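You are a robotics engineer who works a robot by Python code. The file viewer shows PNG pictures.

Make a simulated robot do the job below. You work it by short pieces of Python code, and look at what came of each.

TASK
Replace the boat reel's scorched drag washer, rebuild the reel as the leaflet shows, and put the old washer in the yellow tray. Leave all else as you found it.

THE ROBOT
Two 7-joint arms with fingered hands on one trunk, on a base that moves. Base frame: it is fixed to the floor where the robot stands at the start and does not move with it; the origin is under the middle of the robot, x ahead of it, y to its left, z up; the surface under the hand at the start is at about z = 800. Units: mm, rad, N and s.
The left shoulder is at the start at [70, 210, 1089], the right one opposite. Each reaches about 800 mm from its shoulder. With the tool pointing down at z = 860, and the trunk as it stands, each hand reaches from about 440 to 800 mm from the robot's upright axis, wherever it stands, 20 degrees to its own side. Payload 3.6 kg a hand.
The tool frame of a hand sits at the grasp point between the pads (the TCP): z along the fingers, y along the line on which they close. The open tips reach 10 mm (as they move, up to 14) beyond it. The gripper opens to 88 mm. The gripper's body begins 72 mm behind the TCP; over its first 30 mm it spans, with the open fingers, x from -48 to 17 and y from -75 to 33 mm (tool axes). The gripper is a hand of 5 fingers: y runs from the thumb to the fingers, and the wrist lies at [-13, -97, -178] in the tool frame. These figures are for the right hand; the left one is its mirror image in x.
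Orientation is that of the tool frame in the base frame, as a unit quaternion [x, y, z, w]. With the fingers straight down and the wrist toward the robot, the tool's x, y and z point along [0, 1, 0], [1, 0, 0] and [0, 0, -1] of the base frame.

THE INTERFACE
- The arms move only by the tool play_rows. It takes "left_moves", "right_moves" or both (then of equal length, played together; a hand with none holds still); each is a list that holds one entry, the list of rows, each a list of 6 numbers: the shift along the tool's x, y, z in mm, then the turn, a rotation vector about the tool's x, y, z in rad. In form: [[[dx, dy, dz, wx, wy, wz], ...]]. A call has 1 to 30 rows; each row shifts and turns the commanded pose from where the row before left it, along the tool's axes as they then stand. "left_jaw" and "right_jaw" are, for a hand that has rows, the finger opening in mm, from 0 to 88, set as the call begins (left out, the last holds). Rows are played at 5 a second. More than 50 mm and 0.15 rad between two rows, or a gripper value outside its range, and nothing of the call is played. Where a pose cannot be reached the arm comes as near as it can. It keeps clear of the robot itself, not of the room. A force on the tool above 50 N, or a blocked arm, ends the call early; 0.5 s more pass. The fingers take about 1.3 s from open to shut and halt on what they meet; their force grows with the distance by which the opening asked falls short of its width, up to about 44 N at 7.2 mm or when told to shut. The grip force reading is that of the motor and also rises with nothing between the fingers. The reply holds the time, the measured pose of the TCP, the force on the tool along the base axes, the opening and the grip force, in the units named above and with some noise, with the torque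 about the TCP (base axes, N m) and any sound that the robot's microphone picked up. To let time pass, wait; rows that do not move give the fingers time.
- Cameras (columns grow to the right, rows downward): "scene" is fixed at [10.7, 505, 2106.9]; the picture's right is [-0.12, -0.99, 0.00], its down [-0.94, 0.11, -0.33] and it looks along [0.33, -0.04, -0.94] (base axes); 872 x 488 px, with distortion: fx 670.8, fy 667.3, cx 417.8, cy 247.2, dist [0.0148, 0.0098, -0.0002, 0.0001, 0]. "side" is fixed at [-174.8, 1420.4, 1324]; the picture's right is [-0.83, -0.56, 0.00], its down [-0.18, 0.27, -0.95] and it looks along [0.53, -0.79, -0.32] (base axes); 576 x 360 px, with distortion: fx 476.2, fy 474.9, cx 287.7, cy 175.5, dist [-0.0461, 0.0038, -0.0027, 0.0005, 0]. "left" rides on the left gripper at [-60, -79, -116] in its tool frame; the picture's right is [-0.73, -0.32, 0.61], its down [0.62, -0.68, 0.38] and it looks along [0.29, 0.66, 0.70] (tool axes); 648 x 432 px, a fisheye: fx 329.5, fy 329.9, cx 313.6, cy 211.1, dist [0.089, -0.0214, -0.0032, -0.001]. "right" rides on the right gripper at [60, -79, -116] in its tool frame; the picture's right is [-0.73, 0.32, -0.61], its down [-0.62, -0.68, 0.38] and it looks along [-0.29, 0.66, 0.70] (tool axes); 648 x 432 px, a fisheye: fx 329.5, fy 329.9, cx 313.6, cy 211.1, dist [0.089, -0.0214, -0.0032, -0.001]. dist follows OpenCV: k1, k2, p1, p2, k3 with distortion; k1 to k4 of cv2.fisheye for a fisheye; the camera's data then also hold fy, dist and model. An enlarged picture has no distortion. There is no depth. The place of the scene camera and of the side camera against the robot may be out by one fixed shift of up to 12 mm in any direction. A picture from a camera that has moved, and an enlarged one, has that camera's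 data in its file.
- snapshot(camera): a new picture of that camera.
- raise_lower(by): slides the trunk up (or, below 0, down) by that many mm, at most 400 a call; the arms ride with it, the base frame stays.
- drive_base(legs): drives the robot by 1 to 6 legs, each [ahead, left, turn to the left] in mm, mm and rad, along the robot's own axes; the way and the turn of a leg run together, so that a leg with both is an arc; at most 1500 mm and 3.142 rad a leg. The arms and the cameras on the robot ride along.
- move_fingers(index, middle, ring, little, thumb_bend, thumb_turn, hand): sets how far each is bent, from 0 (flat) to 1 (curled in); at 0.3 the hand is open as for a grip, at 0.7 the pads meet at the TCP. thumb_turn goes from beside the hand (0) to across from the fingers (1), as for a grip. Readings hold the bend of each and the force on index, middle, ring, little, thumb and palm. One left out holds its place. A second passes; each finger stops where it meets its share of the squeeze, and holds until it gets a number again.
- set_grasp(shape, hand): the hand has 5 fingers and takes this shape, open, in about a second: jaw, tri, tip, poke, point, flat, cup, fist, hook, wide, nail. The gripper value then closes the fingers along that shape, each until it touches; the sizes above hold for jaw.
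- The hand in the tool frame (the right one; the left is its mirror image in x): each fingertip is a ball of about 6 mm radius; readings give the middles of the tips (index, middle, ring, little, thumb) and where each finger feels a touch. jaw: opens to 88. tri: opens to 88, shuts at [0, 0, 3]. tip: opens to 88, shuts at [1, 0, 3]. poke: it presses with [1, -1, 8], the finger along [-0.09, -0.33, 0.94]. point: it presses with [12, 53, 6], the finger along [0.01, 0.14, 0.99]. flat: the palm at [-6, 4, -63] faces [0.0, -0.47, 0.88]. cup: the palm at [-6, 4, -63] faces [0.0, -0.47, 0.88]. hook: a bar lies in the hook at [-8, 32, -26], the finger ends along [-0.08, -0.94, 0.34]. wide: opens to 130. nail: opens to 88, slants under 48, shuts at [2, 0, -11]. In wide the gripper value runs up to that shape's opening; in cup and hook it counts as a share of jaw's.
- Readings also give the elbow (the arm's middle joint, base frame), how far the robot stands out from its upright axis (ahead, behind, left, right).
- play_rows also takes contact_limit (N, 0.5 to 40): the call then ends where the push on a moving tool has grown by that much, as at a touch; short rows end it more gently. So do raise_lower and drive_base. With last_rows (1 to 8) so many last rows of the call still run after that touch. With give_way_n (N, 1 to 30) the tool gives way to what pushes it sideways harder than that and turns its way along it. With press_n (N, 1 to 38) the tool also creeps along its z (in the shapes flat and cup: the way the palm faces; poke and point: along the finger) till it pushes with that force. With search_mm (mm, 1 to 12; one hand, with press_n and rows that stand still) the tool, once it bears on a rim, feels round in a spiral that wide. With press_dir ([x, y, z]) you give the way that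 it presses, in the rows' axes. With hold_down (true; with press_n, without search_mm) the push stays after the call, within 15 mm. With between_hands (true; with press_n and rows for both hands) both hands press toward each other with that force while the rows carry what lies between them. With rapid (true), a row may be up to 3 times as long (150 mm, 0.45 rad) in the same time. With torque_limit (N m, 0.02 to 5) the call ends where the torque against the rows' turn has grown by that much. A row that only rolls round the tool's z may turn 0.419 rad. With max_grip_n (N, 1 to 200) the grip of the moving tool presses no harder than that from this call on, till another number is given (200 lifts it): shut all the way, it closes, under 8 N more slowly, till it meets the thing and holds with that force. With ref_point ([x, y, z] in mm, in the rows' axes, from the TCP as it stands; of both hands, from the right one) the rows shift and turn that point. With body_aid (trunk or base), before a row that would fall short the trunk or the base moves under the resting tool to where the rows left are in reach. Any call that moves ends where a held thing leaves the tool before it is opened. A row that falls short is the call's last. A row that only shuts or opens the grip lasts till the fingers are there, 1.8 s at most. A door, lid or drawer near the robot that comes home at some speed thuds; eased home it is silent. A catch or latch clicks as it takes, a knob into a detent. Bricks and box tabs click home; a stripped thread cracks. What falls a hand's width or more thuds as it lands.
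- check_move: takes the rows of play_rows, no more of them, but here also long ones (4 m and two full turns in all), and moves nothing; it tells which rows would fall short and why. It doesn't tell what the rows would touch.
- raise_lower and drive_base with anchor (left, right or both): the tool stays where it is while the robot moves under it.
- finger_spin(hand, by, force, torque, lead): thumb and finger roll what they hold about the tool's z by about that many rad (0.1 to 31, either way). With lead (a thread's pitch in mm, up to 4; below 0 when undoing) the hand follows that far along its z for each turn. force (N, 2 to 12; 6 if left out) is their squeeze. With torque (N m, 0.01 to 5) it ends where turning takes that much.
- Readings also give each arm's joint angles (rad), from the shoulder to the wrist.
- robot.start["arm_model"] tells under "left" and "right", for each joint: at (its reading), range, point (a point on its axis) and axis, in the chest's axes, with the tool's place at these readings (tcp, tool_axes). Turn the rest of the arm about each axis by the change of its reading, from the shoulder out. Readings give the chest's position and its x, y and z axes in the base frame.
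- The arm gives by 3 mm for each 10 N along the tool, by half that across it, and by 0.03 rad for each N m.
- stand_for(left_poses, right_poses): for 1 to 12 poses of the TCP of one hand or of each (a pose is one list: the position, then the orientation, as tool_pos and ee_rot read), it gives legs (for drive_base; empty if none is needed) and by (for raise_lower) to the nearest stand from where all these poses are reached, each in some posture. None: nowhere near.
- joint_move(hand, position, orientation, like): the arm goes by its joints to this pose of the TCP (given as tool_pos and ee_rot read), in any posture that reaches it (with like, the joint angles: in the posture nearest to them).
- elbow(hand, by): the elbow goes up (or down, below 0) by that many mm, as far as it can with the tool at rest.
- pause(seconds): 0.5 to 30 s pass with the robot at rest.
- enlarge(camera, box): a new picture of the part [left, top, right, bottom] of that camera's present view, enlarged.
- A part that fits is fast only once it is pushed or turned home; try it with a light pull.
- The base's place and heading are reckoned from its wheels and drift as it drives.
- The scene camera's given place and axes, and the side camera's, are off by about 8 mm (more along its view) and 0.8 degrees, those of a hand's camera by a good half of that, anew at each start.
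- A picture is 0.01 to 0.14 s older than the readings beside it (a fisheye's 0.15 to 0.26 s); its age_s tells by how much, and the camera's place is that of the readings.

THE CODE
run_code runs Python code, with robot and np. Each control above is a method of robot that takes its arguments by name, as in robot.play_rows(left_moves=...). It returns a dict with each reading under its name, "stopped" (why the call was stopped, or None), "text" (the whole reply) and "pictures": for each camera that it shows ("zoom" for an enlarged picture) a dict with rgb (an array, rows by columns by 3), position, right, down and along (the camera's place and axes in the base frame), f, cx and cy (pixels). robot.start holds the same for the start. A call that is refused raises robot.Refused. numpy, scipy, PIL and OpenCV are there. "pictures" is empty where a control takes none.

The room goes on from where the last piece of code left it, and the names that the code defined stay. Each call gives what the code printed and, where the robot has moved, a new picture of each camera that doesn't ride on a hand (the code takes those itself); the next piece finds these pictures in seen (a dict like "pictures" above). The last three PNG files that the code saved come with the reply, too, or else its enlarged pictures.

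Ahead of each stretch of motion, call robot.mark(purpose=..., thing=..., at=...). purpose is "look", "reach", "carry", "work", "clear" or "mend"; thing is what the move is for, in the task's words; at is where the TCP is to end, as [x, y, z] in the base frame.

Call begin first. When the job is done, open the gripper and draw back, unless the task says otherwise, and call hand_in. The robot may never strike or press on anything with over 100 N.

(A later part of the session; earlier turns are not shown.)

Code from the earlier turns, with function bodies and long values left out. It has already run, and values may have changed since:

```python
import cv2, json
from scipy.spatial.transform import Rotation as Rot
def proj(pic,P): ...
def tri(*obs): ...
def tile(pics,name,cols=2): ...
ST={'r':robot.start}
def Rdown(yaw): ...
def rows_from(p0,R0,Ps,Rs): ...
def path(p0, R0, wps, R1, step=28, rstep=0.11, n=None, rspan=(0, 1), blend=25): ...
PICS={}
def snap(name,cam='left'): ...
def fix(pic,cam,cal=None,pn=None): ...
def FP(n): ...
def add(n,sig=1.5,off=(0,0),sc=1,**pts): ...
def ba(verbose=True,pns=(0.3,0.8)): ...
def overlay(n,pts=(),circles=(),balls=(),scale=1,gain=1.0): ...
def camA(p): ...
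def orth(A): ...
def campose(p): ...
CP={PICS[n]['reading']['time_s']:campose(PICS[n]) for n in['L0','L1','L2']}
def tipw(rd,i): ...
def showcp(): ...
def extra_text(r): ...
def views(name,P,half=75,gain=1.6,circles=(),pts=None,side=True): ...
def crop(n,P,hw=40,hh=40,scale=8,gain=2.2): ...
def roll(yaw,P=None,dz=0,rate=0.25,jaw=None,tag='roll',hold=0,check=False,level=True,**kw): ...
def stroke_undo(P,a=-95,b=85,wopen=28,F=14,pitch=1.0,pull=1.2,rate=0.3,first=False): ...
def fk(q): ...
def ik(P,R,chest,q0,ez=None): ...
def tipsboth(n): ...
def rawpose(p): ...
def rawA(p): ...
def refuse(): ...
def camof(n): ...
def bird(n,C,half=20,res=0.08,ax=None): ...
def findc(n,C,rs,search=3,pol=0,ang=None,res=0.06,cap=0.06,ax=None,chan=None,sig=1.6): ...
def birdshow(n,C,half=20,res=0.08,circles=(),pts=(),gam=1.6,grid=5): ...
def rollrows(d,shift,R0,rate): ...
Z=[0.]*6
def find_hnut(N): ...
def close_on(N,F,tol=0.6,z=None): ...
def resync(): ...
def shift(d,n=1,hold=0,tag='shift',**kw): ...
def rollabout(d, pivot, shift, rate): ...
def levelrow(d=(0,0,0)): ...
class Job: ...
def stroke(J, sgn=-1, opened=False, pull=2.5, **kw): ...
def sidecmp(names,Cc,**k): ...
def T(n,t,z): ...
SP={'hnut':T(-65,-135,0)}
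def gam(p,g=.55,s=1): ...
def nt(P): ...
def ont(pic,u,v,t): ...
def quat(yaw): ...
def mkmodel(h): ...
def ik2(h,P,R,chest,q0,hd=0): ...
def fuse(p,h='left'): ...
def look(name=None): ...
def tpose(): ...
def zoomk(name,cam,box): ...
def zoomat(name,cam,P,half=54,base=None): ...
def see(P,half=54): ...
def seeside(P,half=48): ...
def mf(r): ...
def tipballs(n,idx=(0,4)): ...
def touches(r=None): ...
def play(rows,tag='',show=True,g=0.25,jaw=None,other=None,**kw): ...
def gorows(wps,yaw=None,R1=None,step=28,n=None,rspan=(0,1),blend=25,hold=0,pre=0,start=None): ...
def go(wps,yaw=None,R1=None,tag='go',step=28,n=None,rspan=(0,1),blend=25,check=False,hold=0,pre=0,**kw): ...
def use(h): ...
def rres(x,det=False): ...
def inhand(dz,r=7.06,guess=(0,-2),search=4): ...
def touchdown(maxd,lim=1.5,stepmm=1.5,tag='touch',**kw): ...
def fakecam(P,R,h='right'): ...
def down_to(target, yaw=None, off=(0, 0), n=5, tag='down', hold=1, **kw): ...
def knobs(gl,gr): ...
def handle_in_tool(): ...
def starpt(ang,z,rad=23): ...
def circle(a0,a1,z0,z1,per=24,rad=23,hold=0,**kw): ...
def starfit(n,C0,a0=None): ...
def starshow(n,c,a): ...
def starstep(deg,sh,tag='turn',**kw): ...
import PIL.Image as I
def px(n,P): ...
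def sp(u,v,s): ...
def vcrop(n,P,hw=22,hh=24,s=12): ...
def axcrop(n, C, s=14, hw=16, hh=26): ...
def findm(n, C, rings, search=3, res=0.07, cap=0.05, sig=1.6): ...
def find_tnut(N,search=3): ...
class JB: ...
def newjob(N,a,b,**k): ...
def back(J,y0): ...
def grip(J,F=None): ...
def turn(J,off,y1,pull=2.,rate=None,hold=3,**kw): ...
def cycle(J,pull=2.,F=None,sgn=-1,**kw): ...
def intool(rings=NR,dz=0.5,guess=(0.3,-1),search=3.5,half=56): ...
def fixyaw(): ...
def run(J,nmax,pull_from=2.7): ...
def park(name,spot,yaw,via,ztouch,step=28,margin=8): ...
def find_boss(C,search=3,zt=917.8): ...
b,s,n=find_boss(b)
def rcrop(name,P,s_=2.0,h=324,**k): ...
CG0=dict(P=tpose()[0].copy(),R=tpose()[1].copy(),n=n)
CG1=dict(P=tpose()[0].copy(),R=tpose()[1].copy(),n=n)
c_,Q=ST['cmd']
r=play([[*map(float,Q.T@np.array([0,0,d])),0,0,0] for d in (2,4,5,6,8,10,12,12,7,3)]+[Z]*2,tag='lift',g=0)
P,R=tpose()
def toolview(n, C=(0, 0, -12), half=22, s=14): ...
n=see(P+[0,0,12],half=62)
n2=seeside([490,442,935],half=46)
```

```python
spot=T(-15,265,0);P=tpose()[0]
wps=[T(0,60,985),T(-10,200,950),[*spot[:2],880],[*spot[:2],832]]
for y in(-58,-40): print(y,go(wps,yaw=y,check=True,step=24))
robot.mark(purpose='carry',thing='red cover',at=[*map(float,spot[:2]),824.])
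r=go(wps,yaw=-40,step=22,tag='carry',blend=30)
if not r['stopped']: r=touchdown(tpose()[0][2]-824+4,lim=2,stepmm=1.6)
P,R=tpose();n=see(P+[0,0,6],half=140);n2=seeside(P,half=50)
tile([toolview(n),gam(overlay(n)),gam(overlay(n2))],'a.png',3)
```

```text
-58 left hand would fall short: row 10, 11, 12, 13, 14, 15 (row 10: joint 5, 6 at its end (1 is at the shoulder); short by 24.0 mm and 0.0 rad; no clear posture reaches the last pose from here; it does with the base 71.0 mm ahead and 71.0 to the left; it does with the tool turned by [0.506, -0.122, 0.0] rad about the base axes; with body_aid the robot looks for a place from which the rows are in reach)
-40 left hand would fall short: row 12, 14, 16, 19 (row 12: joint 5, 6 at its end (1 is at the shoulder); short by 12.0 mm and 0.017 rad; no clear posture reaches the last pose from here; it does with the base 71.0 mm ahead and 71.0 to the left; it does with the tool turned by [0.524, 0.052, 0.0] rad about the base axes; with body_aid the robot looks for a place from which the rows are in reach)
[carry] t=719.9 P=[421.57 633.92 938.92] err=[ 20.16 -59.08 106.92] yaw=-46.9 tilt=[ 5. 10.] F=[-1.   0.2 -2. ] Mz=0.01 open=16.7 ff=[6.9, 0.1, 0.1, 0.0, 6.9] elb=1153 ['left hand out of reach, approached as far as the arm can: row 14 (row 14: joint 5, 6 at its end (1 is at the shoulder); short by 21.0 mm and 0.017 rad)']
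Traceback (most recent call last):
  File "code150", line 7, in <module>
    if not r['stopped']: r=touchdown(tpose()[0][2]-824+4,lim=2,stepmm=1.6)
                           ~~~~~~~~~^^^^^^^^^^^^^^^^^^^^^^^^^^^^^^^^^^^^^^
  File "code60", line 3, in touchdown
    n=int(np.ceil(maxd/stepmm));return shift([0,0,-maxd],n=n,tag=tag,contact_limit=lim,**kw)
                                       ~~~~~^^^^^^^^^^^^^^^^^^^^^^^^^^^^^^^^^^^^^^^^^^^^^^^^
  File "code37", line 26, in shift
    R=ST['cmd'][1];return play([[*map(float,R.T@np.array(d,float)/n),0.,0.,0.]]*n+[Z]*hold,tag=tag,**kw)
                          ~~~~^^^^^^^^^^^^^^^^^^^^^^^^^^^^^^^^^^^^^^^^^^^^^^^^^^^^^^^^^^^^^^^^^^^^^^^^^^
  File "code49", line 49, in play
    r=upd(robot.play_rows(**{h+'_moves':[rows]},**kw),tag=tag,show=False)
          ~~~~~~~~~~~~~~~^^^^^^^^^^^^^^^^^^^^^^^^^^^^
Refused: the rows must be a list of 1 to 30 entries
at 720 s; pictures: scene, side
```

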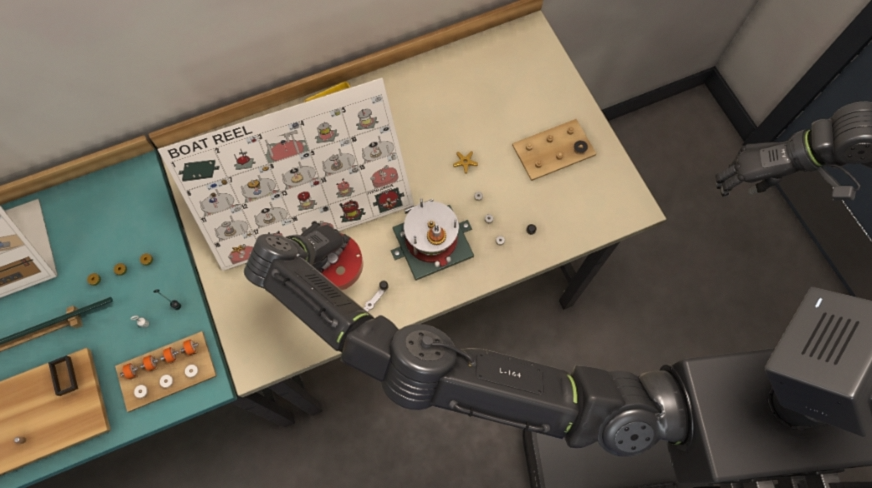

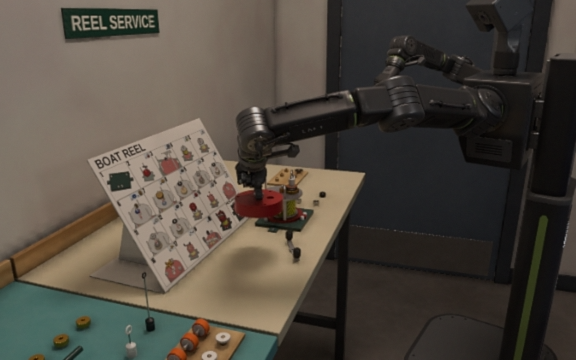

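```python
resync();P=tpose()[0];print(ST['r']['left_joint angles'])
def okay(ck): return ck.startswith('every row')
wps=[[412,665,925],[*spot[:2],880],[*spot[:2],832]]
for y in(-20,0,15,30):
    for rs in((0,.6),(0,.9)): print(y,rs,go(wps,yaw=y,check=True,n=16,rspan=rs)[:150])
```

```text
[-0.749, 1.902, 0.199, 0.737, 2.819, -1.401, -1.67]
-20 (0, 0.6) left hand would fall short: row 15 (row 15: joint 1, 5 at its end (1 is at the shoulder); short by 5.0 mm and 0.0 rad; another posture of the arm reac
-20 (0, 0.9) left hand would fall short: row 15 (row 15: joint 1, 5 at its end (1 is at the shoulder); short by 5.0 mm and 0.0 rad; another posture of the arm reac
0 (0, 0.6) every row is in reach
0 (0, 0.9) every row is in reach
15 (0, 0.6) every row is in reach
15 (0, 0.9) every row is in reach
30 (0, 0.6) every row is in reach
30 (0, 0.9) every row is in reach
at 720 s; pictures: scene, side
```

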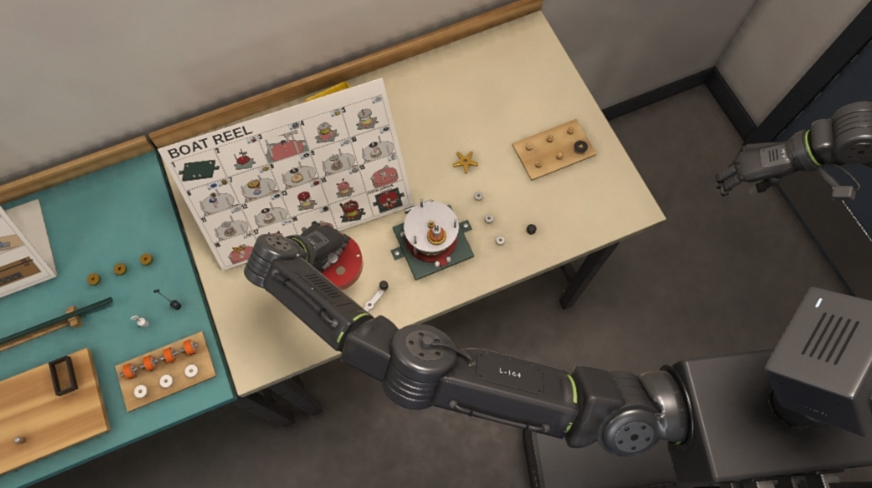

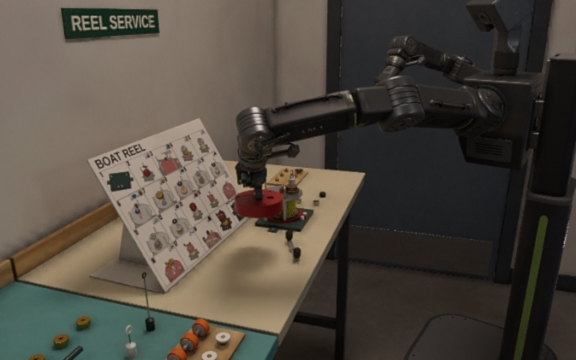

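```python
def sgo(wps,**kw):
    k2={k:v for k,v in kw.items() if k in('yaw','R1','step','n','rspan','blend','hold','pre')}
    ck=go(wps,check=True,**k2)
    if not okay(ck): raise RuntimeError(ck)
    return go(wps,**kw)
r=sgo(wps,yaw=10,n=14,rspan=(0,.8),tag='carry')
if not r['stopped']: r=touchdown(tpose()[0][2]-824+4,lim=2,stepmm=1.6)
P,R=tpose();n=see(P+[0,0,6],half=140);n2=seeside(P,half=50)
tile([toolview(see(P+[0,0,12],half=62)),gam(overlay(n)),gam(overlay(n2))],'a.png',3)
```

```text
[carry] t=723.1 P=[401.39 693.67 832.62] err=[-0.03  0.67  0.62] yaw=10.3 tilt=[ 2. -1.] F=[ 0.4 -0.2 -0.7] Mz=0.02 open=16.9 ff=[6.5, 0.0, 0.0, 0.2, 6.4] elb=1018 
[touch] t=725.0 P=[400.82 692.97 825.53] err=[-0.58 -0.2   6.  ] yaw=10.2 tilt=[ 1. -1.] F=[-0.5  0.3 -2.9] Mz=-0.01 open=17.1 ff=[7.1, 0.0, 0.0, 0.0, 7.2] elb=1018 ["stopped in row 7 (left hand): the force on the tool changed by as much as was asked; the commanded pose now lies on the row's line, as far along as the tool got"]
at 725 s; pictures: scene, side, a.png
```

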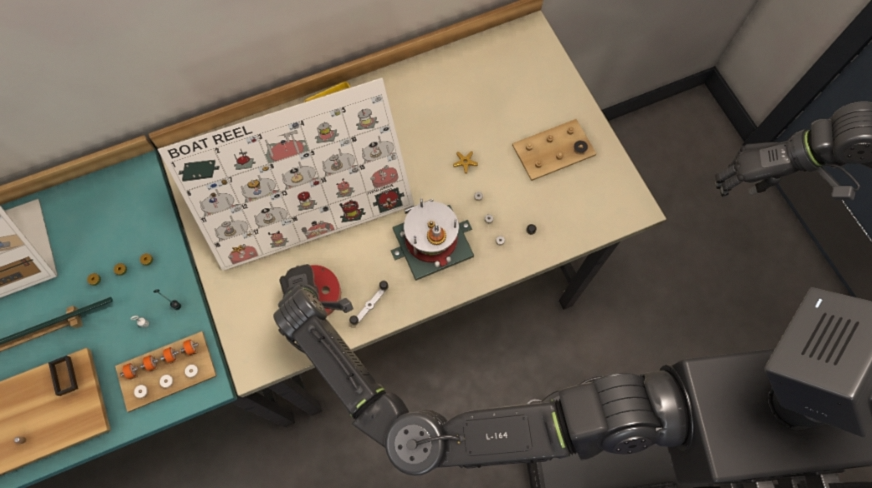

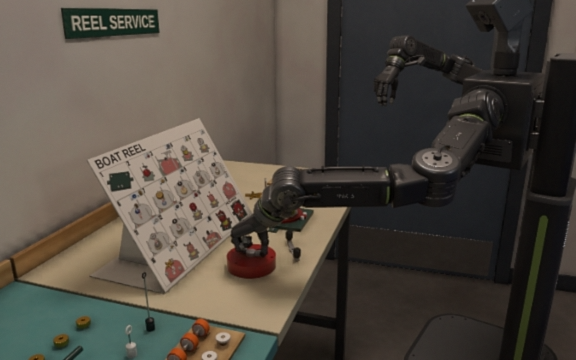

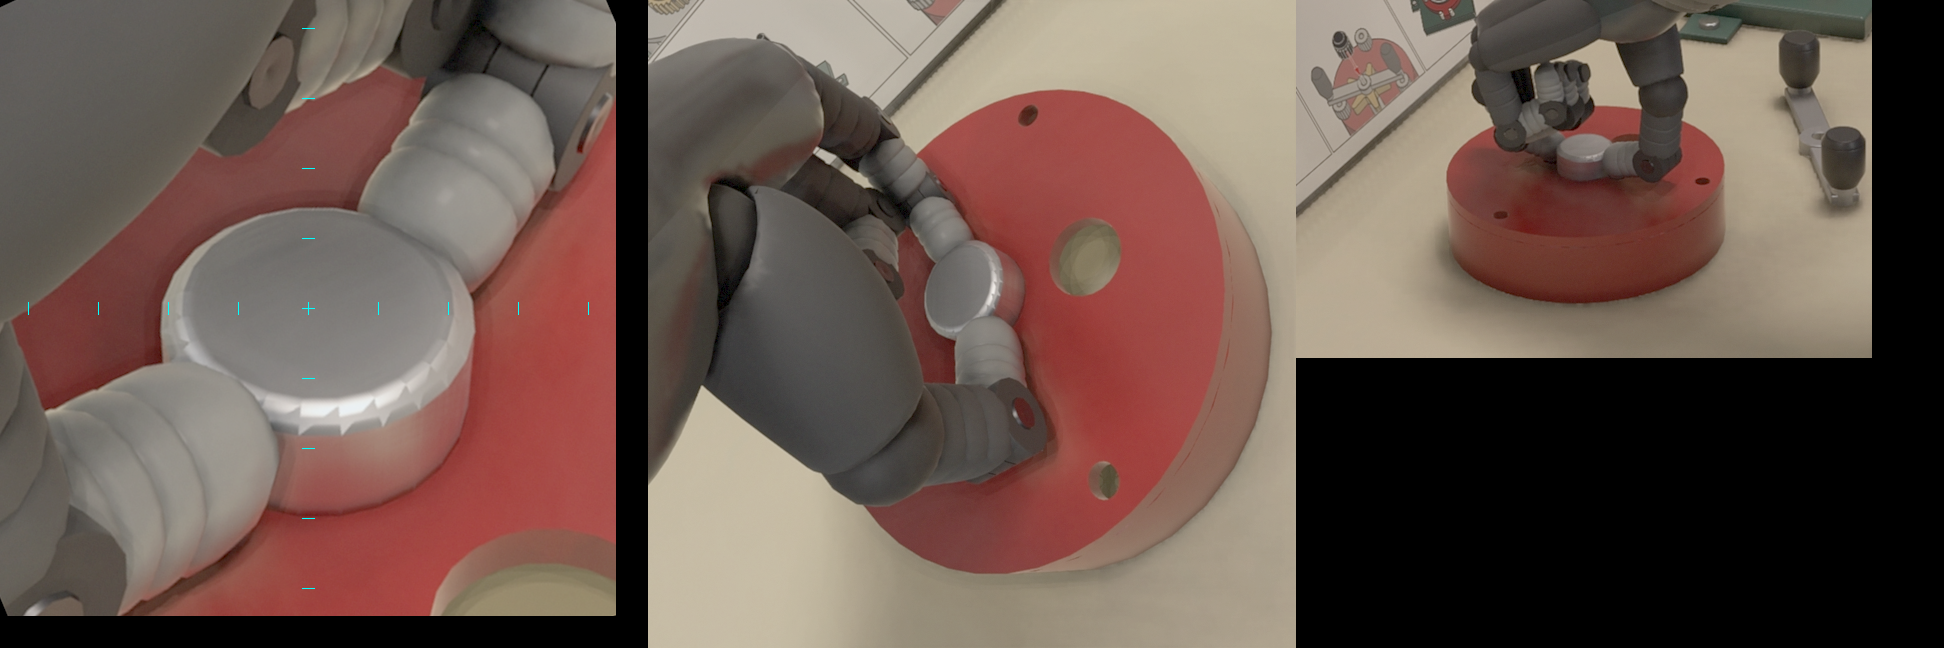

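```python
r=play([[0,0,1.3,0,0,0],Z],tag='settle',g=0)
SP['cover']=tpose()[0].copy();CPK=dict(P=tpose()[0].copy(),R=tpose()[1].copy(),n=n)
robot.mark(purpose='clear',thing='red cover',at=[401.,693.,860.])
r=play([Z,Z],tag='open',jaw=32,max_grip_n=20,g=0)
W=np.array([464,436,900.])
zoomat('Sw1','scene',[478,440,900],half=22);zoomat('Rw1','right',W,half=14);n2=seeside([470,438,905],half=18)
tile([gam(FP('Sw1')['rgb']),cv2.resize(gam(FP(n2)['rgb']),None,fx=1.5,fy=1.5),rcrop('Rw1',W+[0,0,5],s_=2.4)],'a.png',2)
```

```text
[settle] t=725.6 P=[400.66 692.84 825.85] err=[-0.17 -0.13  1.62] yaw=10.2 tilt=[ 3. -0.] F=[0.2 1.3 0.4] Mz=0.0 open=17.1 ff=[7.3, 0.0, 0.0, 0.1, 7.1] elb=1018 
[open] t=727.4 P=[400.63 692.84 825.57] err=[-0.19 -0.13  1.34] yaw=10.2 tilt=[4. 0.] F=[-0.11 -0.1   1.19] Mz=0.03 open=32.4 ff=[1.5, 0.1, 0.0, 0.0, 0.2] elb=1016
at 727 s; pictures: scene, side, a.png
```

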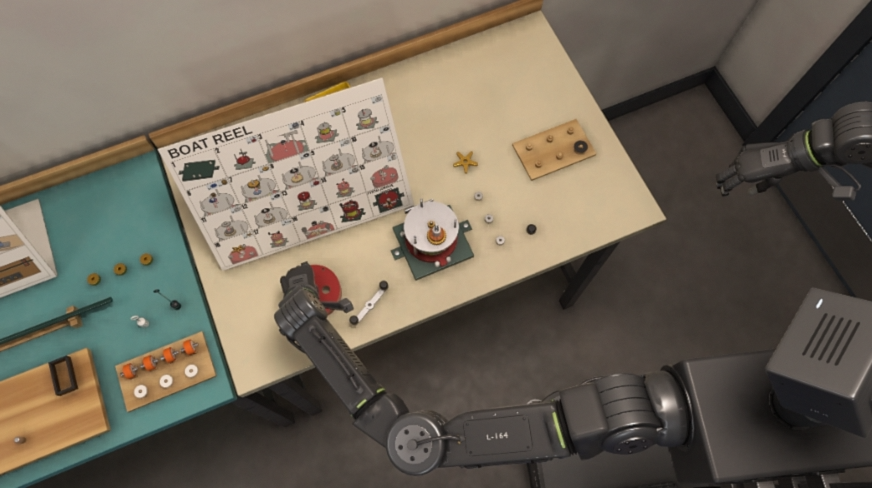

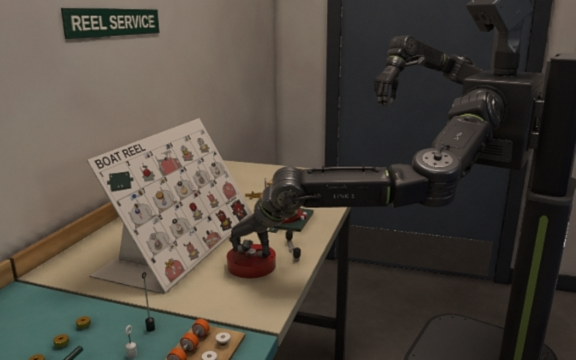

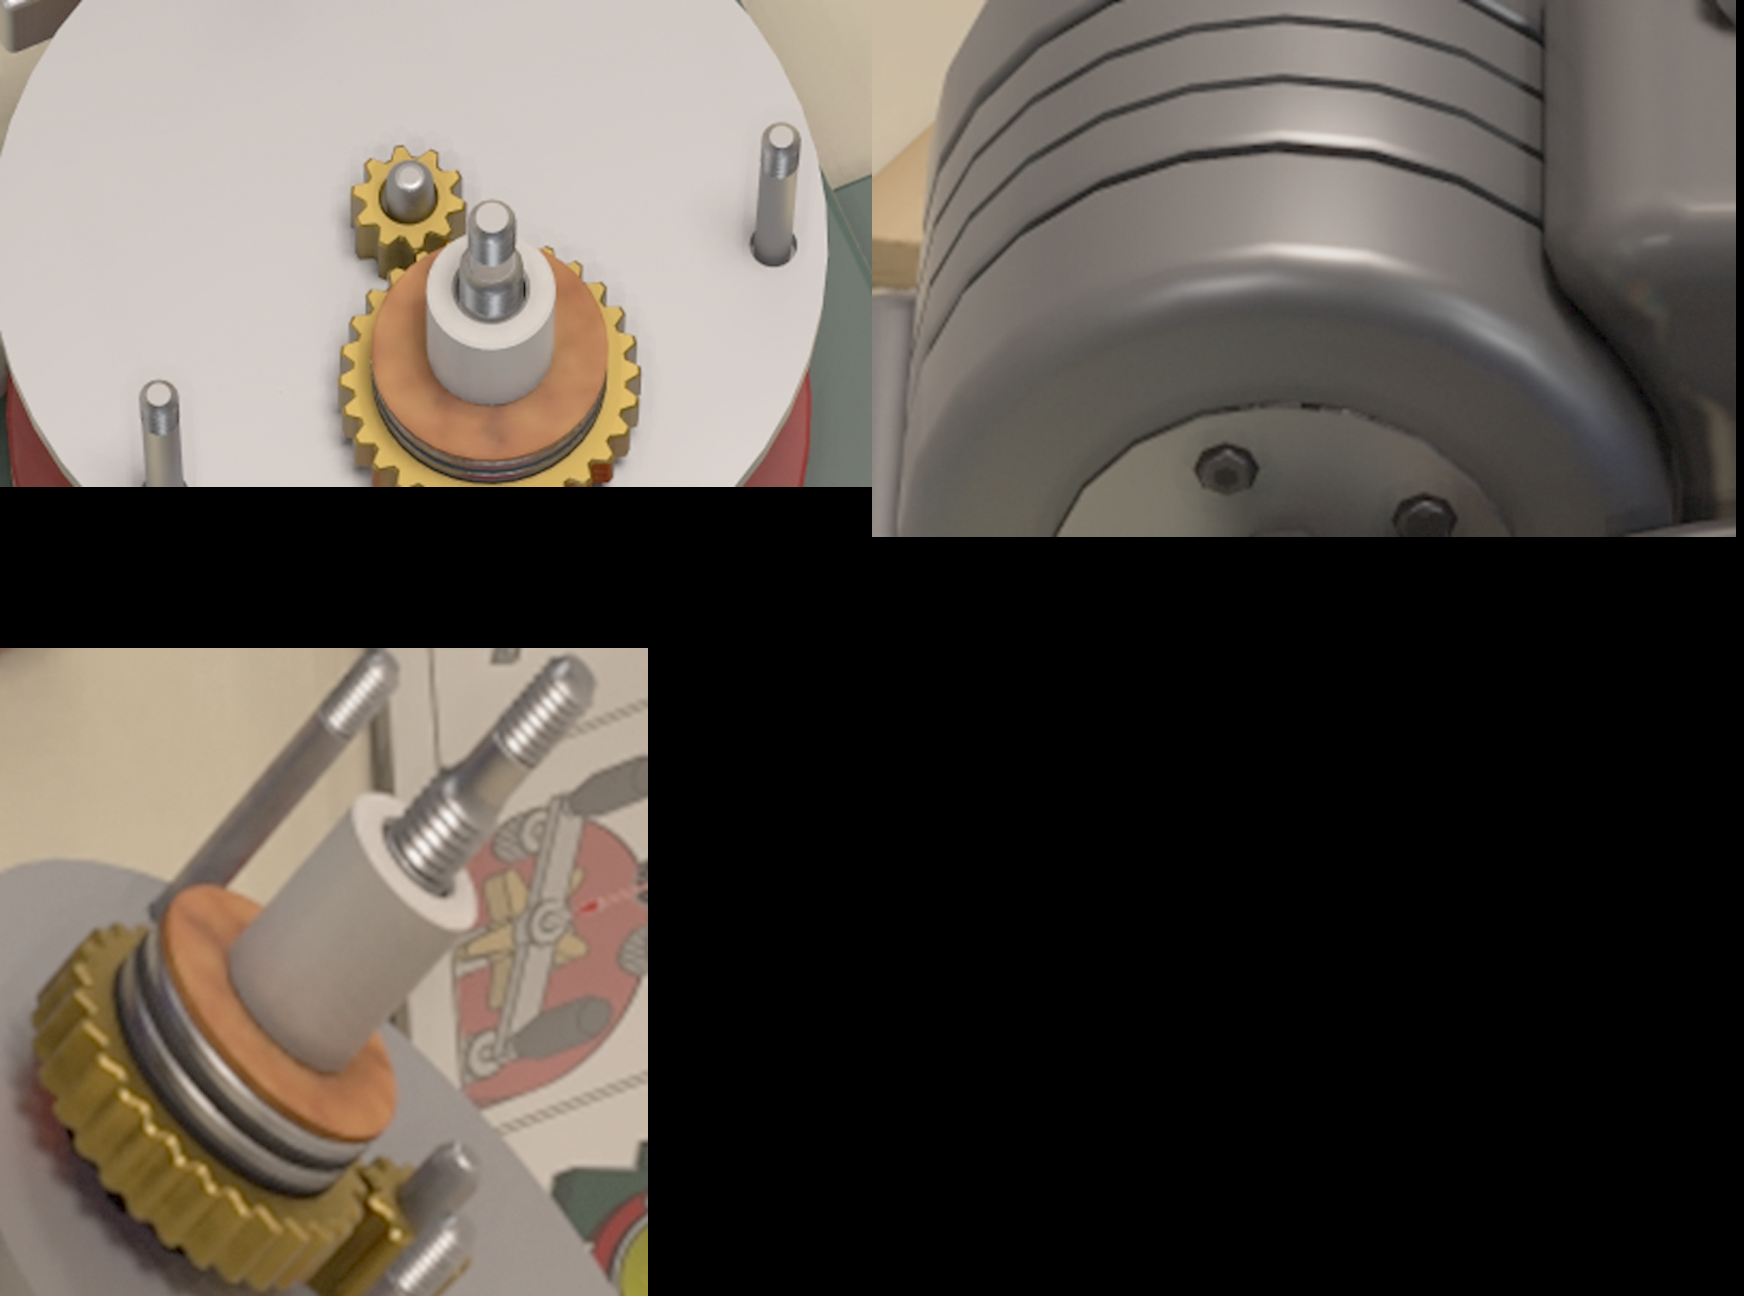

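```python
def Rt(yaw,tilt): return Rdown(np.radians(yaw))@Rot.from_rotvec([0,-np.radians(tilt),0]).as_matrix()
# geometry of the open reel from the two fixed views
zoomat('Sw2','scene',[478,440,900],half=30)
Xs={}
print(tri((FP('Sw1'),492,216),(FP('Rw1'),*proj(FP('Rw1'),[464,436,945.5])[0])))
robot.mark(purpose='reach',thing='spacer sleeve',at=[464.,436.,902.])
P=tpose()[0];R1=Rt(-15,8)
wps=[P+[0,0,50],[430,560,950],[464,436,965],[464,436,940]]
r=sgo(wps,R1=R1,step=28,rspan=(.1,.9),hold=2,tag='toSleeve',blend=18)
n1=see([464,436,915],half=70);n2=seeside([464,436,925],half=26);zoomat('Rw2','right',[464,436,930],half=30)
print(r['left_joint angles'],r['left_fingertips'])
tile([gam(FP(n1)['rgb']),gam(FP('Rw2')['rgb']),gam(FP(n2)['rgb'])],'a.png',3)
```

```text
(array([463.68, 435.55, 945.58]), [0.25, 0.25])
[toSleeve] t=732.3 P=[464.4  436.07 939.32] err=[ 0.4   0.07 -0.68] yaw=-15.1 tilt=[ -35. -136.] F=[0.44 0.14 0.1 ] Mz=-0.04 open=32.9 ff=[0.0, 0.0, 0.1, 0.1, 0.0] elb=1078 
[-0.452, 1.496, 0.56, 1.78, 1.719, -1.054, -0.087] [[-0.4, 22.7, -9.8], [6.6, -2.7, -38.8], [21.2, -5.8, -46.0], [30.2, -6.7, -51.1], [-0.8, -23.4, -12.5]]
at 732 s; pictures: scene, side, a.png
```

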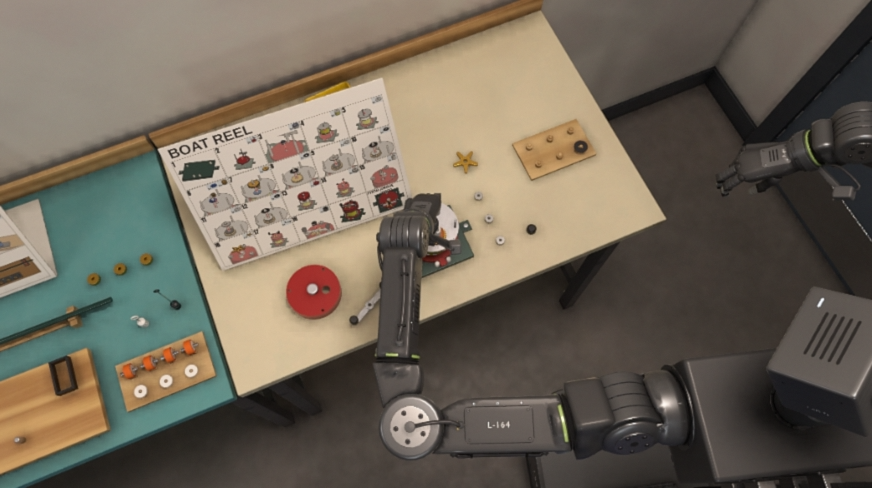

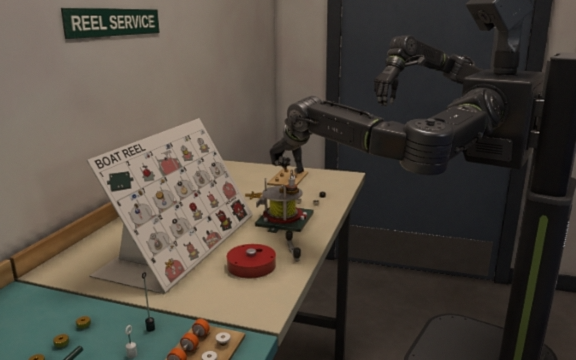

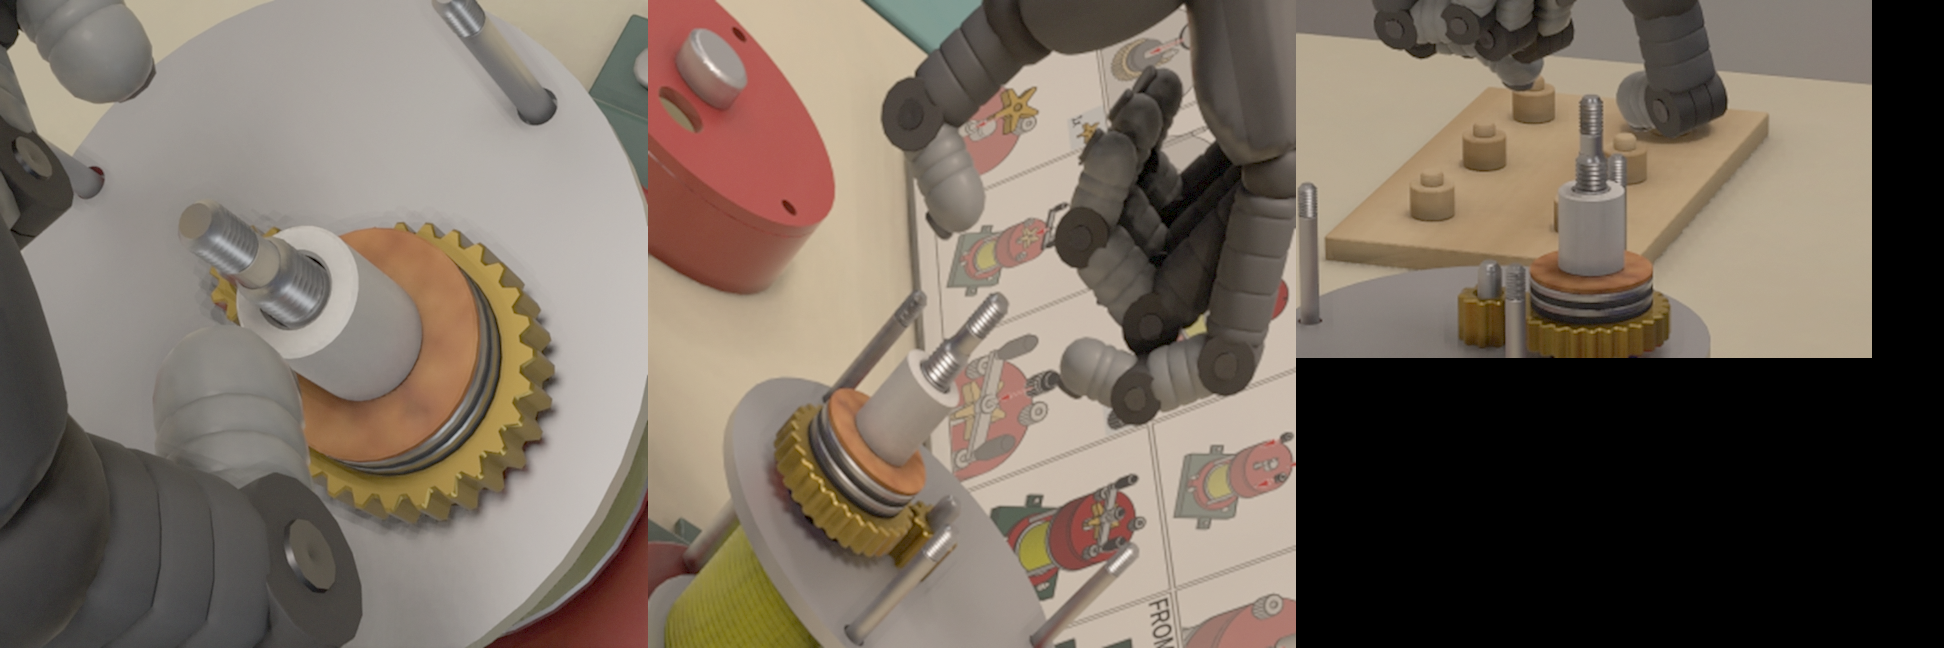

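```python
P,R=tpose()
X,e=tri((FP('Rw2'),1080-648,237),(FP(n1),30,157));print('middle DIP disc',R.T@(X-P),e)
cs=findc(n1,[463.7,435.6,921.5],[8],search=2.5);print('sleeve',cs)
tip,e=tri((FP(n1),199,220),(FP(n2),1590-1296,97));print('tip',tip,e)
tip2,e=tri((FP('Rw2'),999-648,298),(FP(n2),1590-1296,97));print('tip',tip2,e)
for z in (901,901.5,902,902.5,903):
    print(z,findc(n1,[*cs[0][:2],z],np.arange(14.4,15.2,.2),search=2,ang=np.arange(150,330,3)))
zoomat('Rw3','right',[464,436,902],half=10);n3=seeside([464,436,899],half=10)
def prof(n,C,s=26,hw=24,hh=12):
    q=FP(n);d=np.array(C)-q['position'];d/=np.linalg.norm(d);e=np.cross(d,[0,0,1.]);e/=np.linalg.norm(e);u=np.cross(e,d)
    a,b_=np.meshgrid(np.arange(-hw,hw,1/s),np.arange(hh,-hh,-1/s))
    uv=proj(q,np.array(C)+a.reshape(-1,1)*e+b_.reshape(-1,1)*np.array([0,0,1.])).astype(np.float32).reshape(*a.shape,2)
    im=gam(cv2.remap(np.asarray(q['rgb']),uv[...,0],uv[...,1],cv2.INTER_CUBIC)).copy()
    for z in range(int(np.ceil(C[2]-hh)),int(C[2]+hh)+1):
        y=int((C[2]+hh-z)*s)
        for x0 in (0,im.shape[1]-14,int((hw-14.7)*s)-4,int((hw+14.7)*s)-4): cv2.line(im,(x0,y),(x0+(14 if x0 in(0,im.shape[1]-14) else 8),y),(0,255,255),1)
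        if z%2==0: cv2.putText(im,str(z),(16,y+4),0,.45,(0,255,255))
    cv2.line(im,(hw*s,0),(hw*s,20),(0,255,255),1);return im
tile([prof('Rw3',[*cs[0][:2],898]),prof(n3,[*cs[0][:2],898])],'a.png',1)
```

```text
middle DIP disc [  2.53   3.05 -24.59] [1.03, 1.03]
sleeve (array([463.59, 435.66, 921.5 ]), np.float64(8.0), 0.69)
tip [463.15 435.27 945.4 ] [0.01, 0.01]
tip [463.   434.19 944.23] [1.14, 1.14]
901 (array([463.87, 435.91, 901.  ]), np.float64(15.06), 0.82)
901.5 (array([463.58, 435.82, 901.5 ]), np.float64(15.0), 0.83)
902 (array([463.32, 435.79, 902.  ]), np.float64(14.97), 0.83)
902.5 (array([463.05, 435.72, 902.5 ]), np.float64(14.92), 0.83)
903 (array([462.76, 435.62, 903.  ]), np.float64(14.86), 0.83)
at 732 s; pictures: a.png
```

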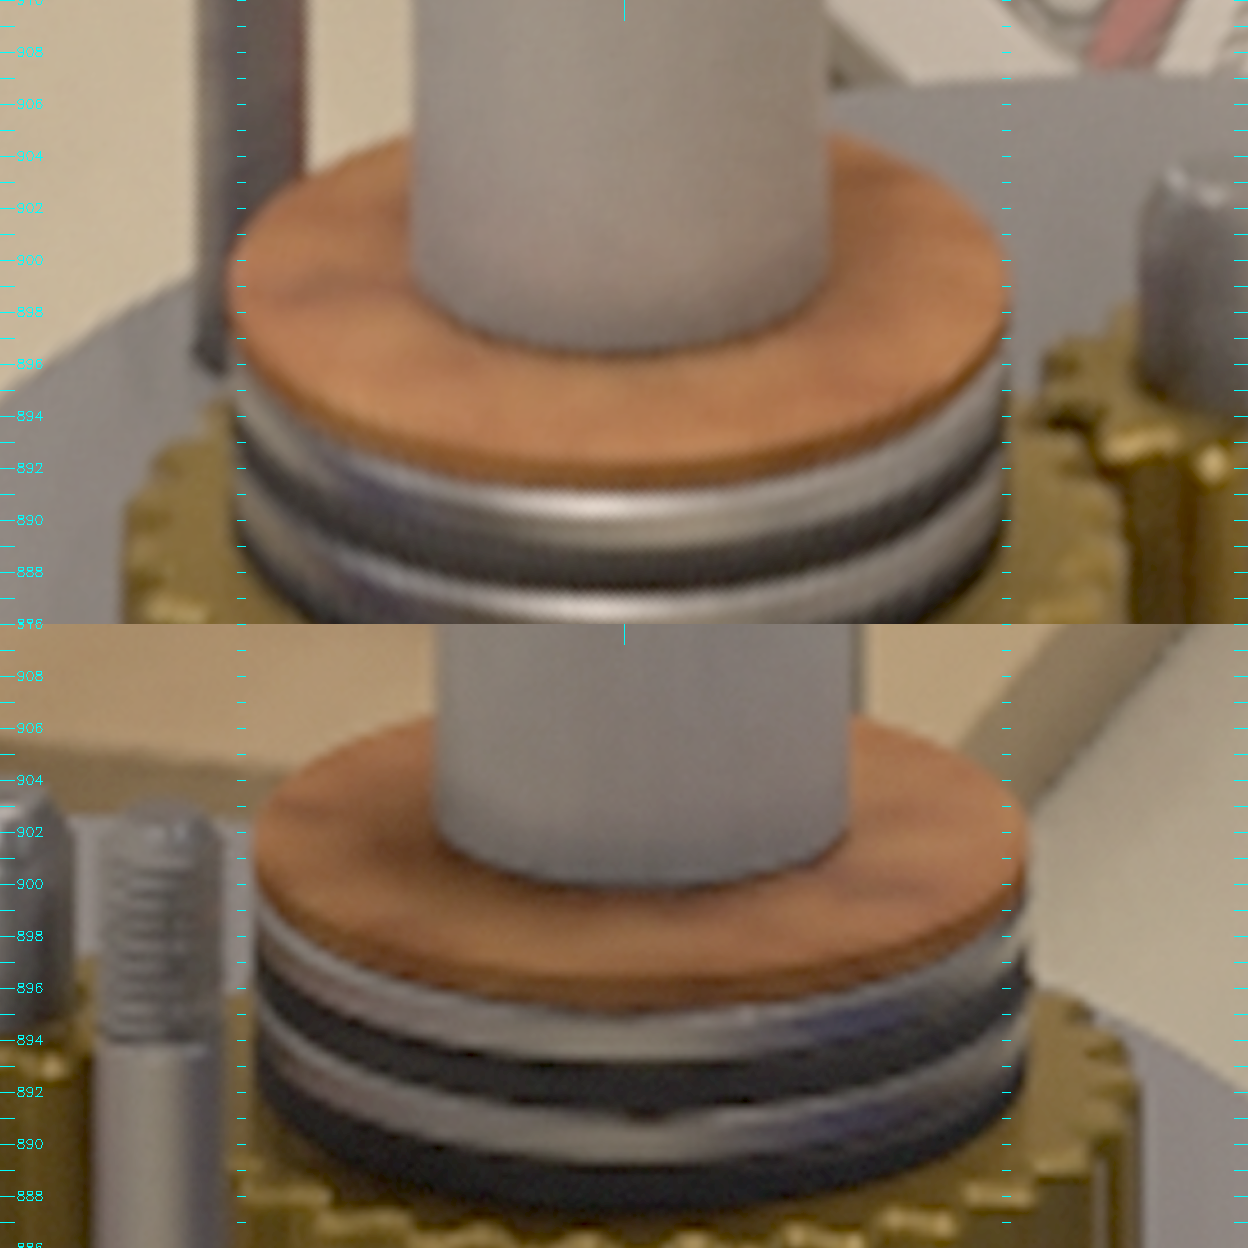

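```python
def to_pt(tp,W,R1=None,n=5,hold=2,tag='to',k=0.7,mid=True,**kw):
    # bring the tool point tp to the world point W (measured pose), sideways first
    P,R=tpose();c,Q=ST['cmd'];R1=Q if R1 is None else R1
    tg=np.array(W,float)-R1@np.array(tp,float)+k*(c-P)
    w=tg.copy();w[2]=(c[2]+tg[2])/2
    return go([w,tg] if mid else [tg],R1=R1,n=n,tag=tag,hold=hold,blend=8,**kw)
def loc(X):
    P,R=tpose();return R.T@(np.array(X,float)-P)
SH=np.array([463.5,435.6])
r=to_pt([-1,-0.4,-11],[*SH,916.8],R1=Rt(-15,8),n=7,jaw=25)
n1=see([*SH,918],half=60);cs=findc(n1,[*SH,921.5],[8],search=2.5);print(cs,loc([*cs[0][:2],916.5]),r['left_fingertips'])
zoomat('Rw2','right',[*SH,920],half=14);n2=seeside([*SH,918],half=18)
tile([gam(overlay(n1,circles=[cs[:2]])),prof('Rw2',[*SH,920],s=11,hw=36,hh=29),prof(n2,[*SH,920],s=9,hw=30,hh=26)],'a.png',3)
```

```text
[to] t=734.1 P=[464.62 436.06 905.83] err=[ 1.09  1.12 -0.3 ] yaw=-15.2 tilt=[ -35. -137.] F=[-0.27  0.14 -0.45] Mz=0.0 open=24.1 ff=[0.1, 0.1, 0.0, 0.1, 0.0] elb=1072 
(array([464.33, 435.11, 921.5 ]), np.float64(8.0), 0.72) [ -2.49  -0.02 -10.43] [[-2.8, 17.7, -12.3], [6.9, -2.8, -40.1], [21.5, -6.1, -46.9], [31.7, -6.9, -52.0], [-2.5, -19.3, -11.0]]
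at 734 s; pictures: scene, side
```

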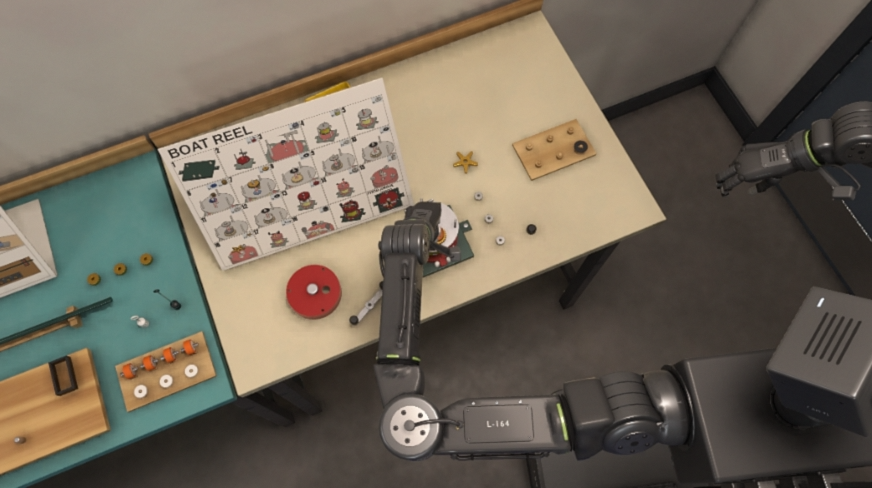

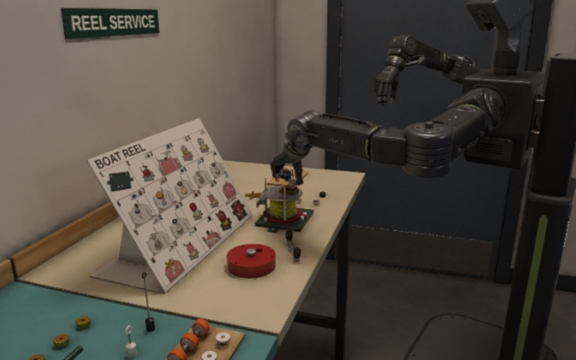

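```python
_tile=tile
def tile(ims,name='a.png',cols=2):
    _tile(ims,name,cols);im=I.open(name)
    if max(im.size)>1950: s=1950/max(im.size);im.resize((int(im.size[0]*s),int(im.size[1]*s)),I.LANCZOS).save(name)
P,R=tpose();balls=[(P+R@np.array(r['left_fingertips'][i]),6) for i in (0,4)]
tile([gam(overlay(n1,circles=[cs[:2]],balls=balls)),prof('Rw2',[*SH,920],s=11,hw=36,hh=29),prof(n2,[*SH,920],s=9,hw=30,hh=26)],'a.png',2)
```

```text
at 734 s; pictures: a.png
```

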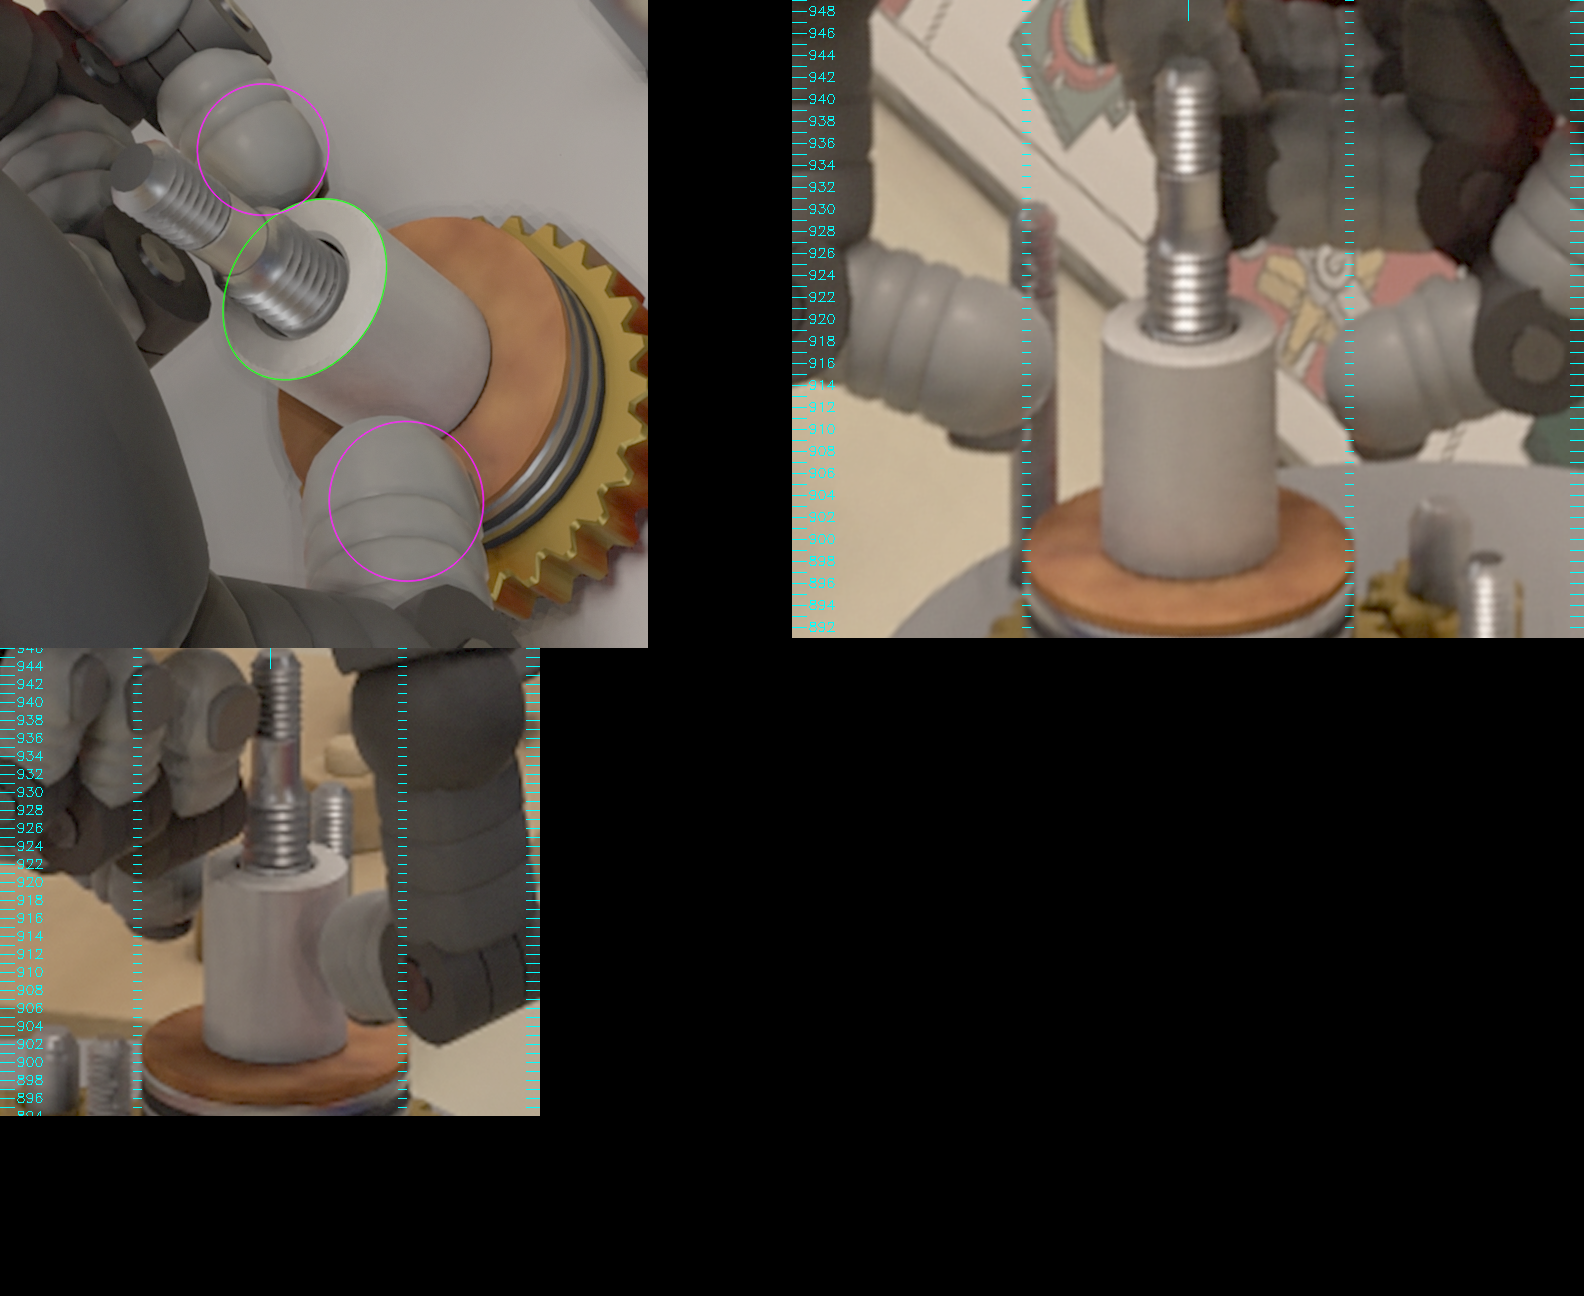

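```python
c_,Q=ST['cmd']
r=play([[*map(float,Q.T@np.array([0,0,-2.3])+[-0.6,0,0]),0,0,0],Z],tag='lower',g=0)
r=play([Z]*4,tag='close',jaw=0,max_grip_n=4,g=0);print(touches(r),r['left_fingertips'][0],r['left_fingertips'][4],r['left_grip_force'],r['left_contact_force'])
zoomat('Rw2','right',[*SH,920],half=14);n1=see([*SH,918],half=60)
tile([gam(overlay(n1)),prof('Rw2',[*SH,920],s=11,hw=36,hh=29)],'a.png',2)
```

```text
[lower] t=734.7 P=[463.84 434.57 904.64] err=[ 0.18 -0.08  0.8 ] yaw=-15.2 tilt=[ -35. -137.] F=[ 0.2 -0.6  0.1] Mz=0.02 open=24.1 ff=[0.0, 0.1, 0.1, 0.0, 0.1] elb=1072 
[close] t=736.5 P=[464.72 435.61 904.84] err=[1.06 0.96 1.01] yaw=-15.1 tilt=[ -35. -137.] F=[0.79 0.6  1.55] Mz=0.01 open=6.4 ff=[0.1, 0.0, 0.0, 0.0, 0.0] elb=1072 
[None, None, None, None, None] [-3.9, 7.7, -10.2] [-2.5, -14.7, -11.0] 3.8 [2.9, 1.8, 4.2]
at 738 s; pictures: scene, side, a.png
```

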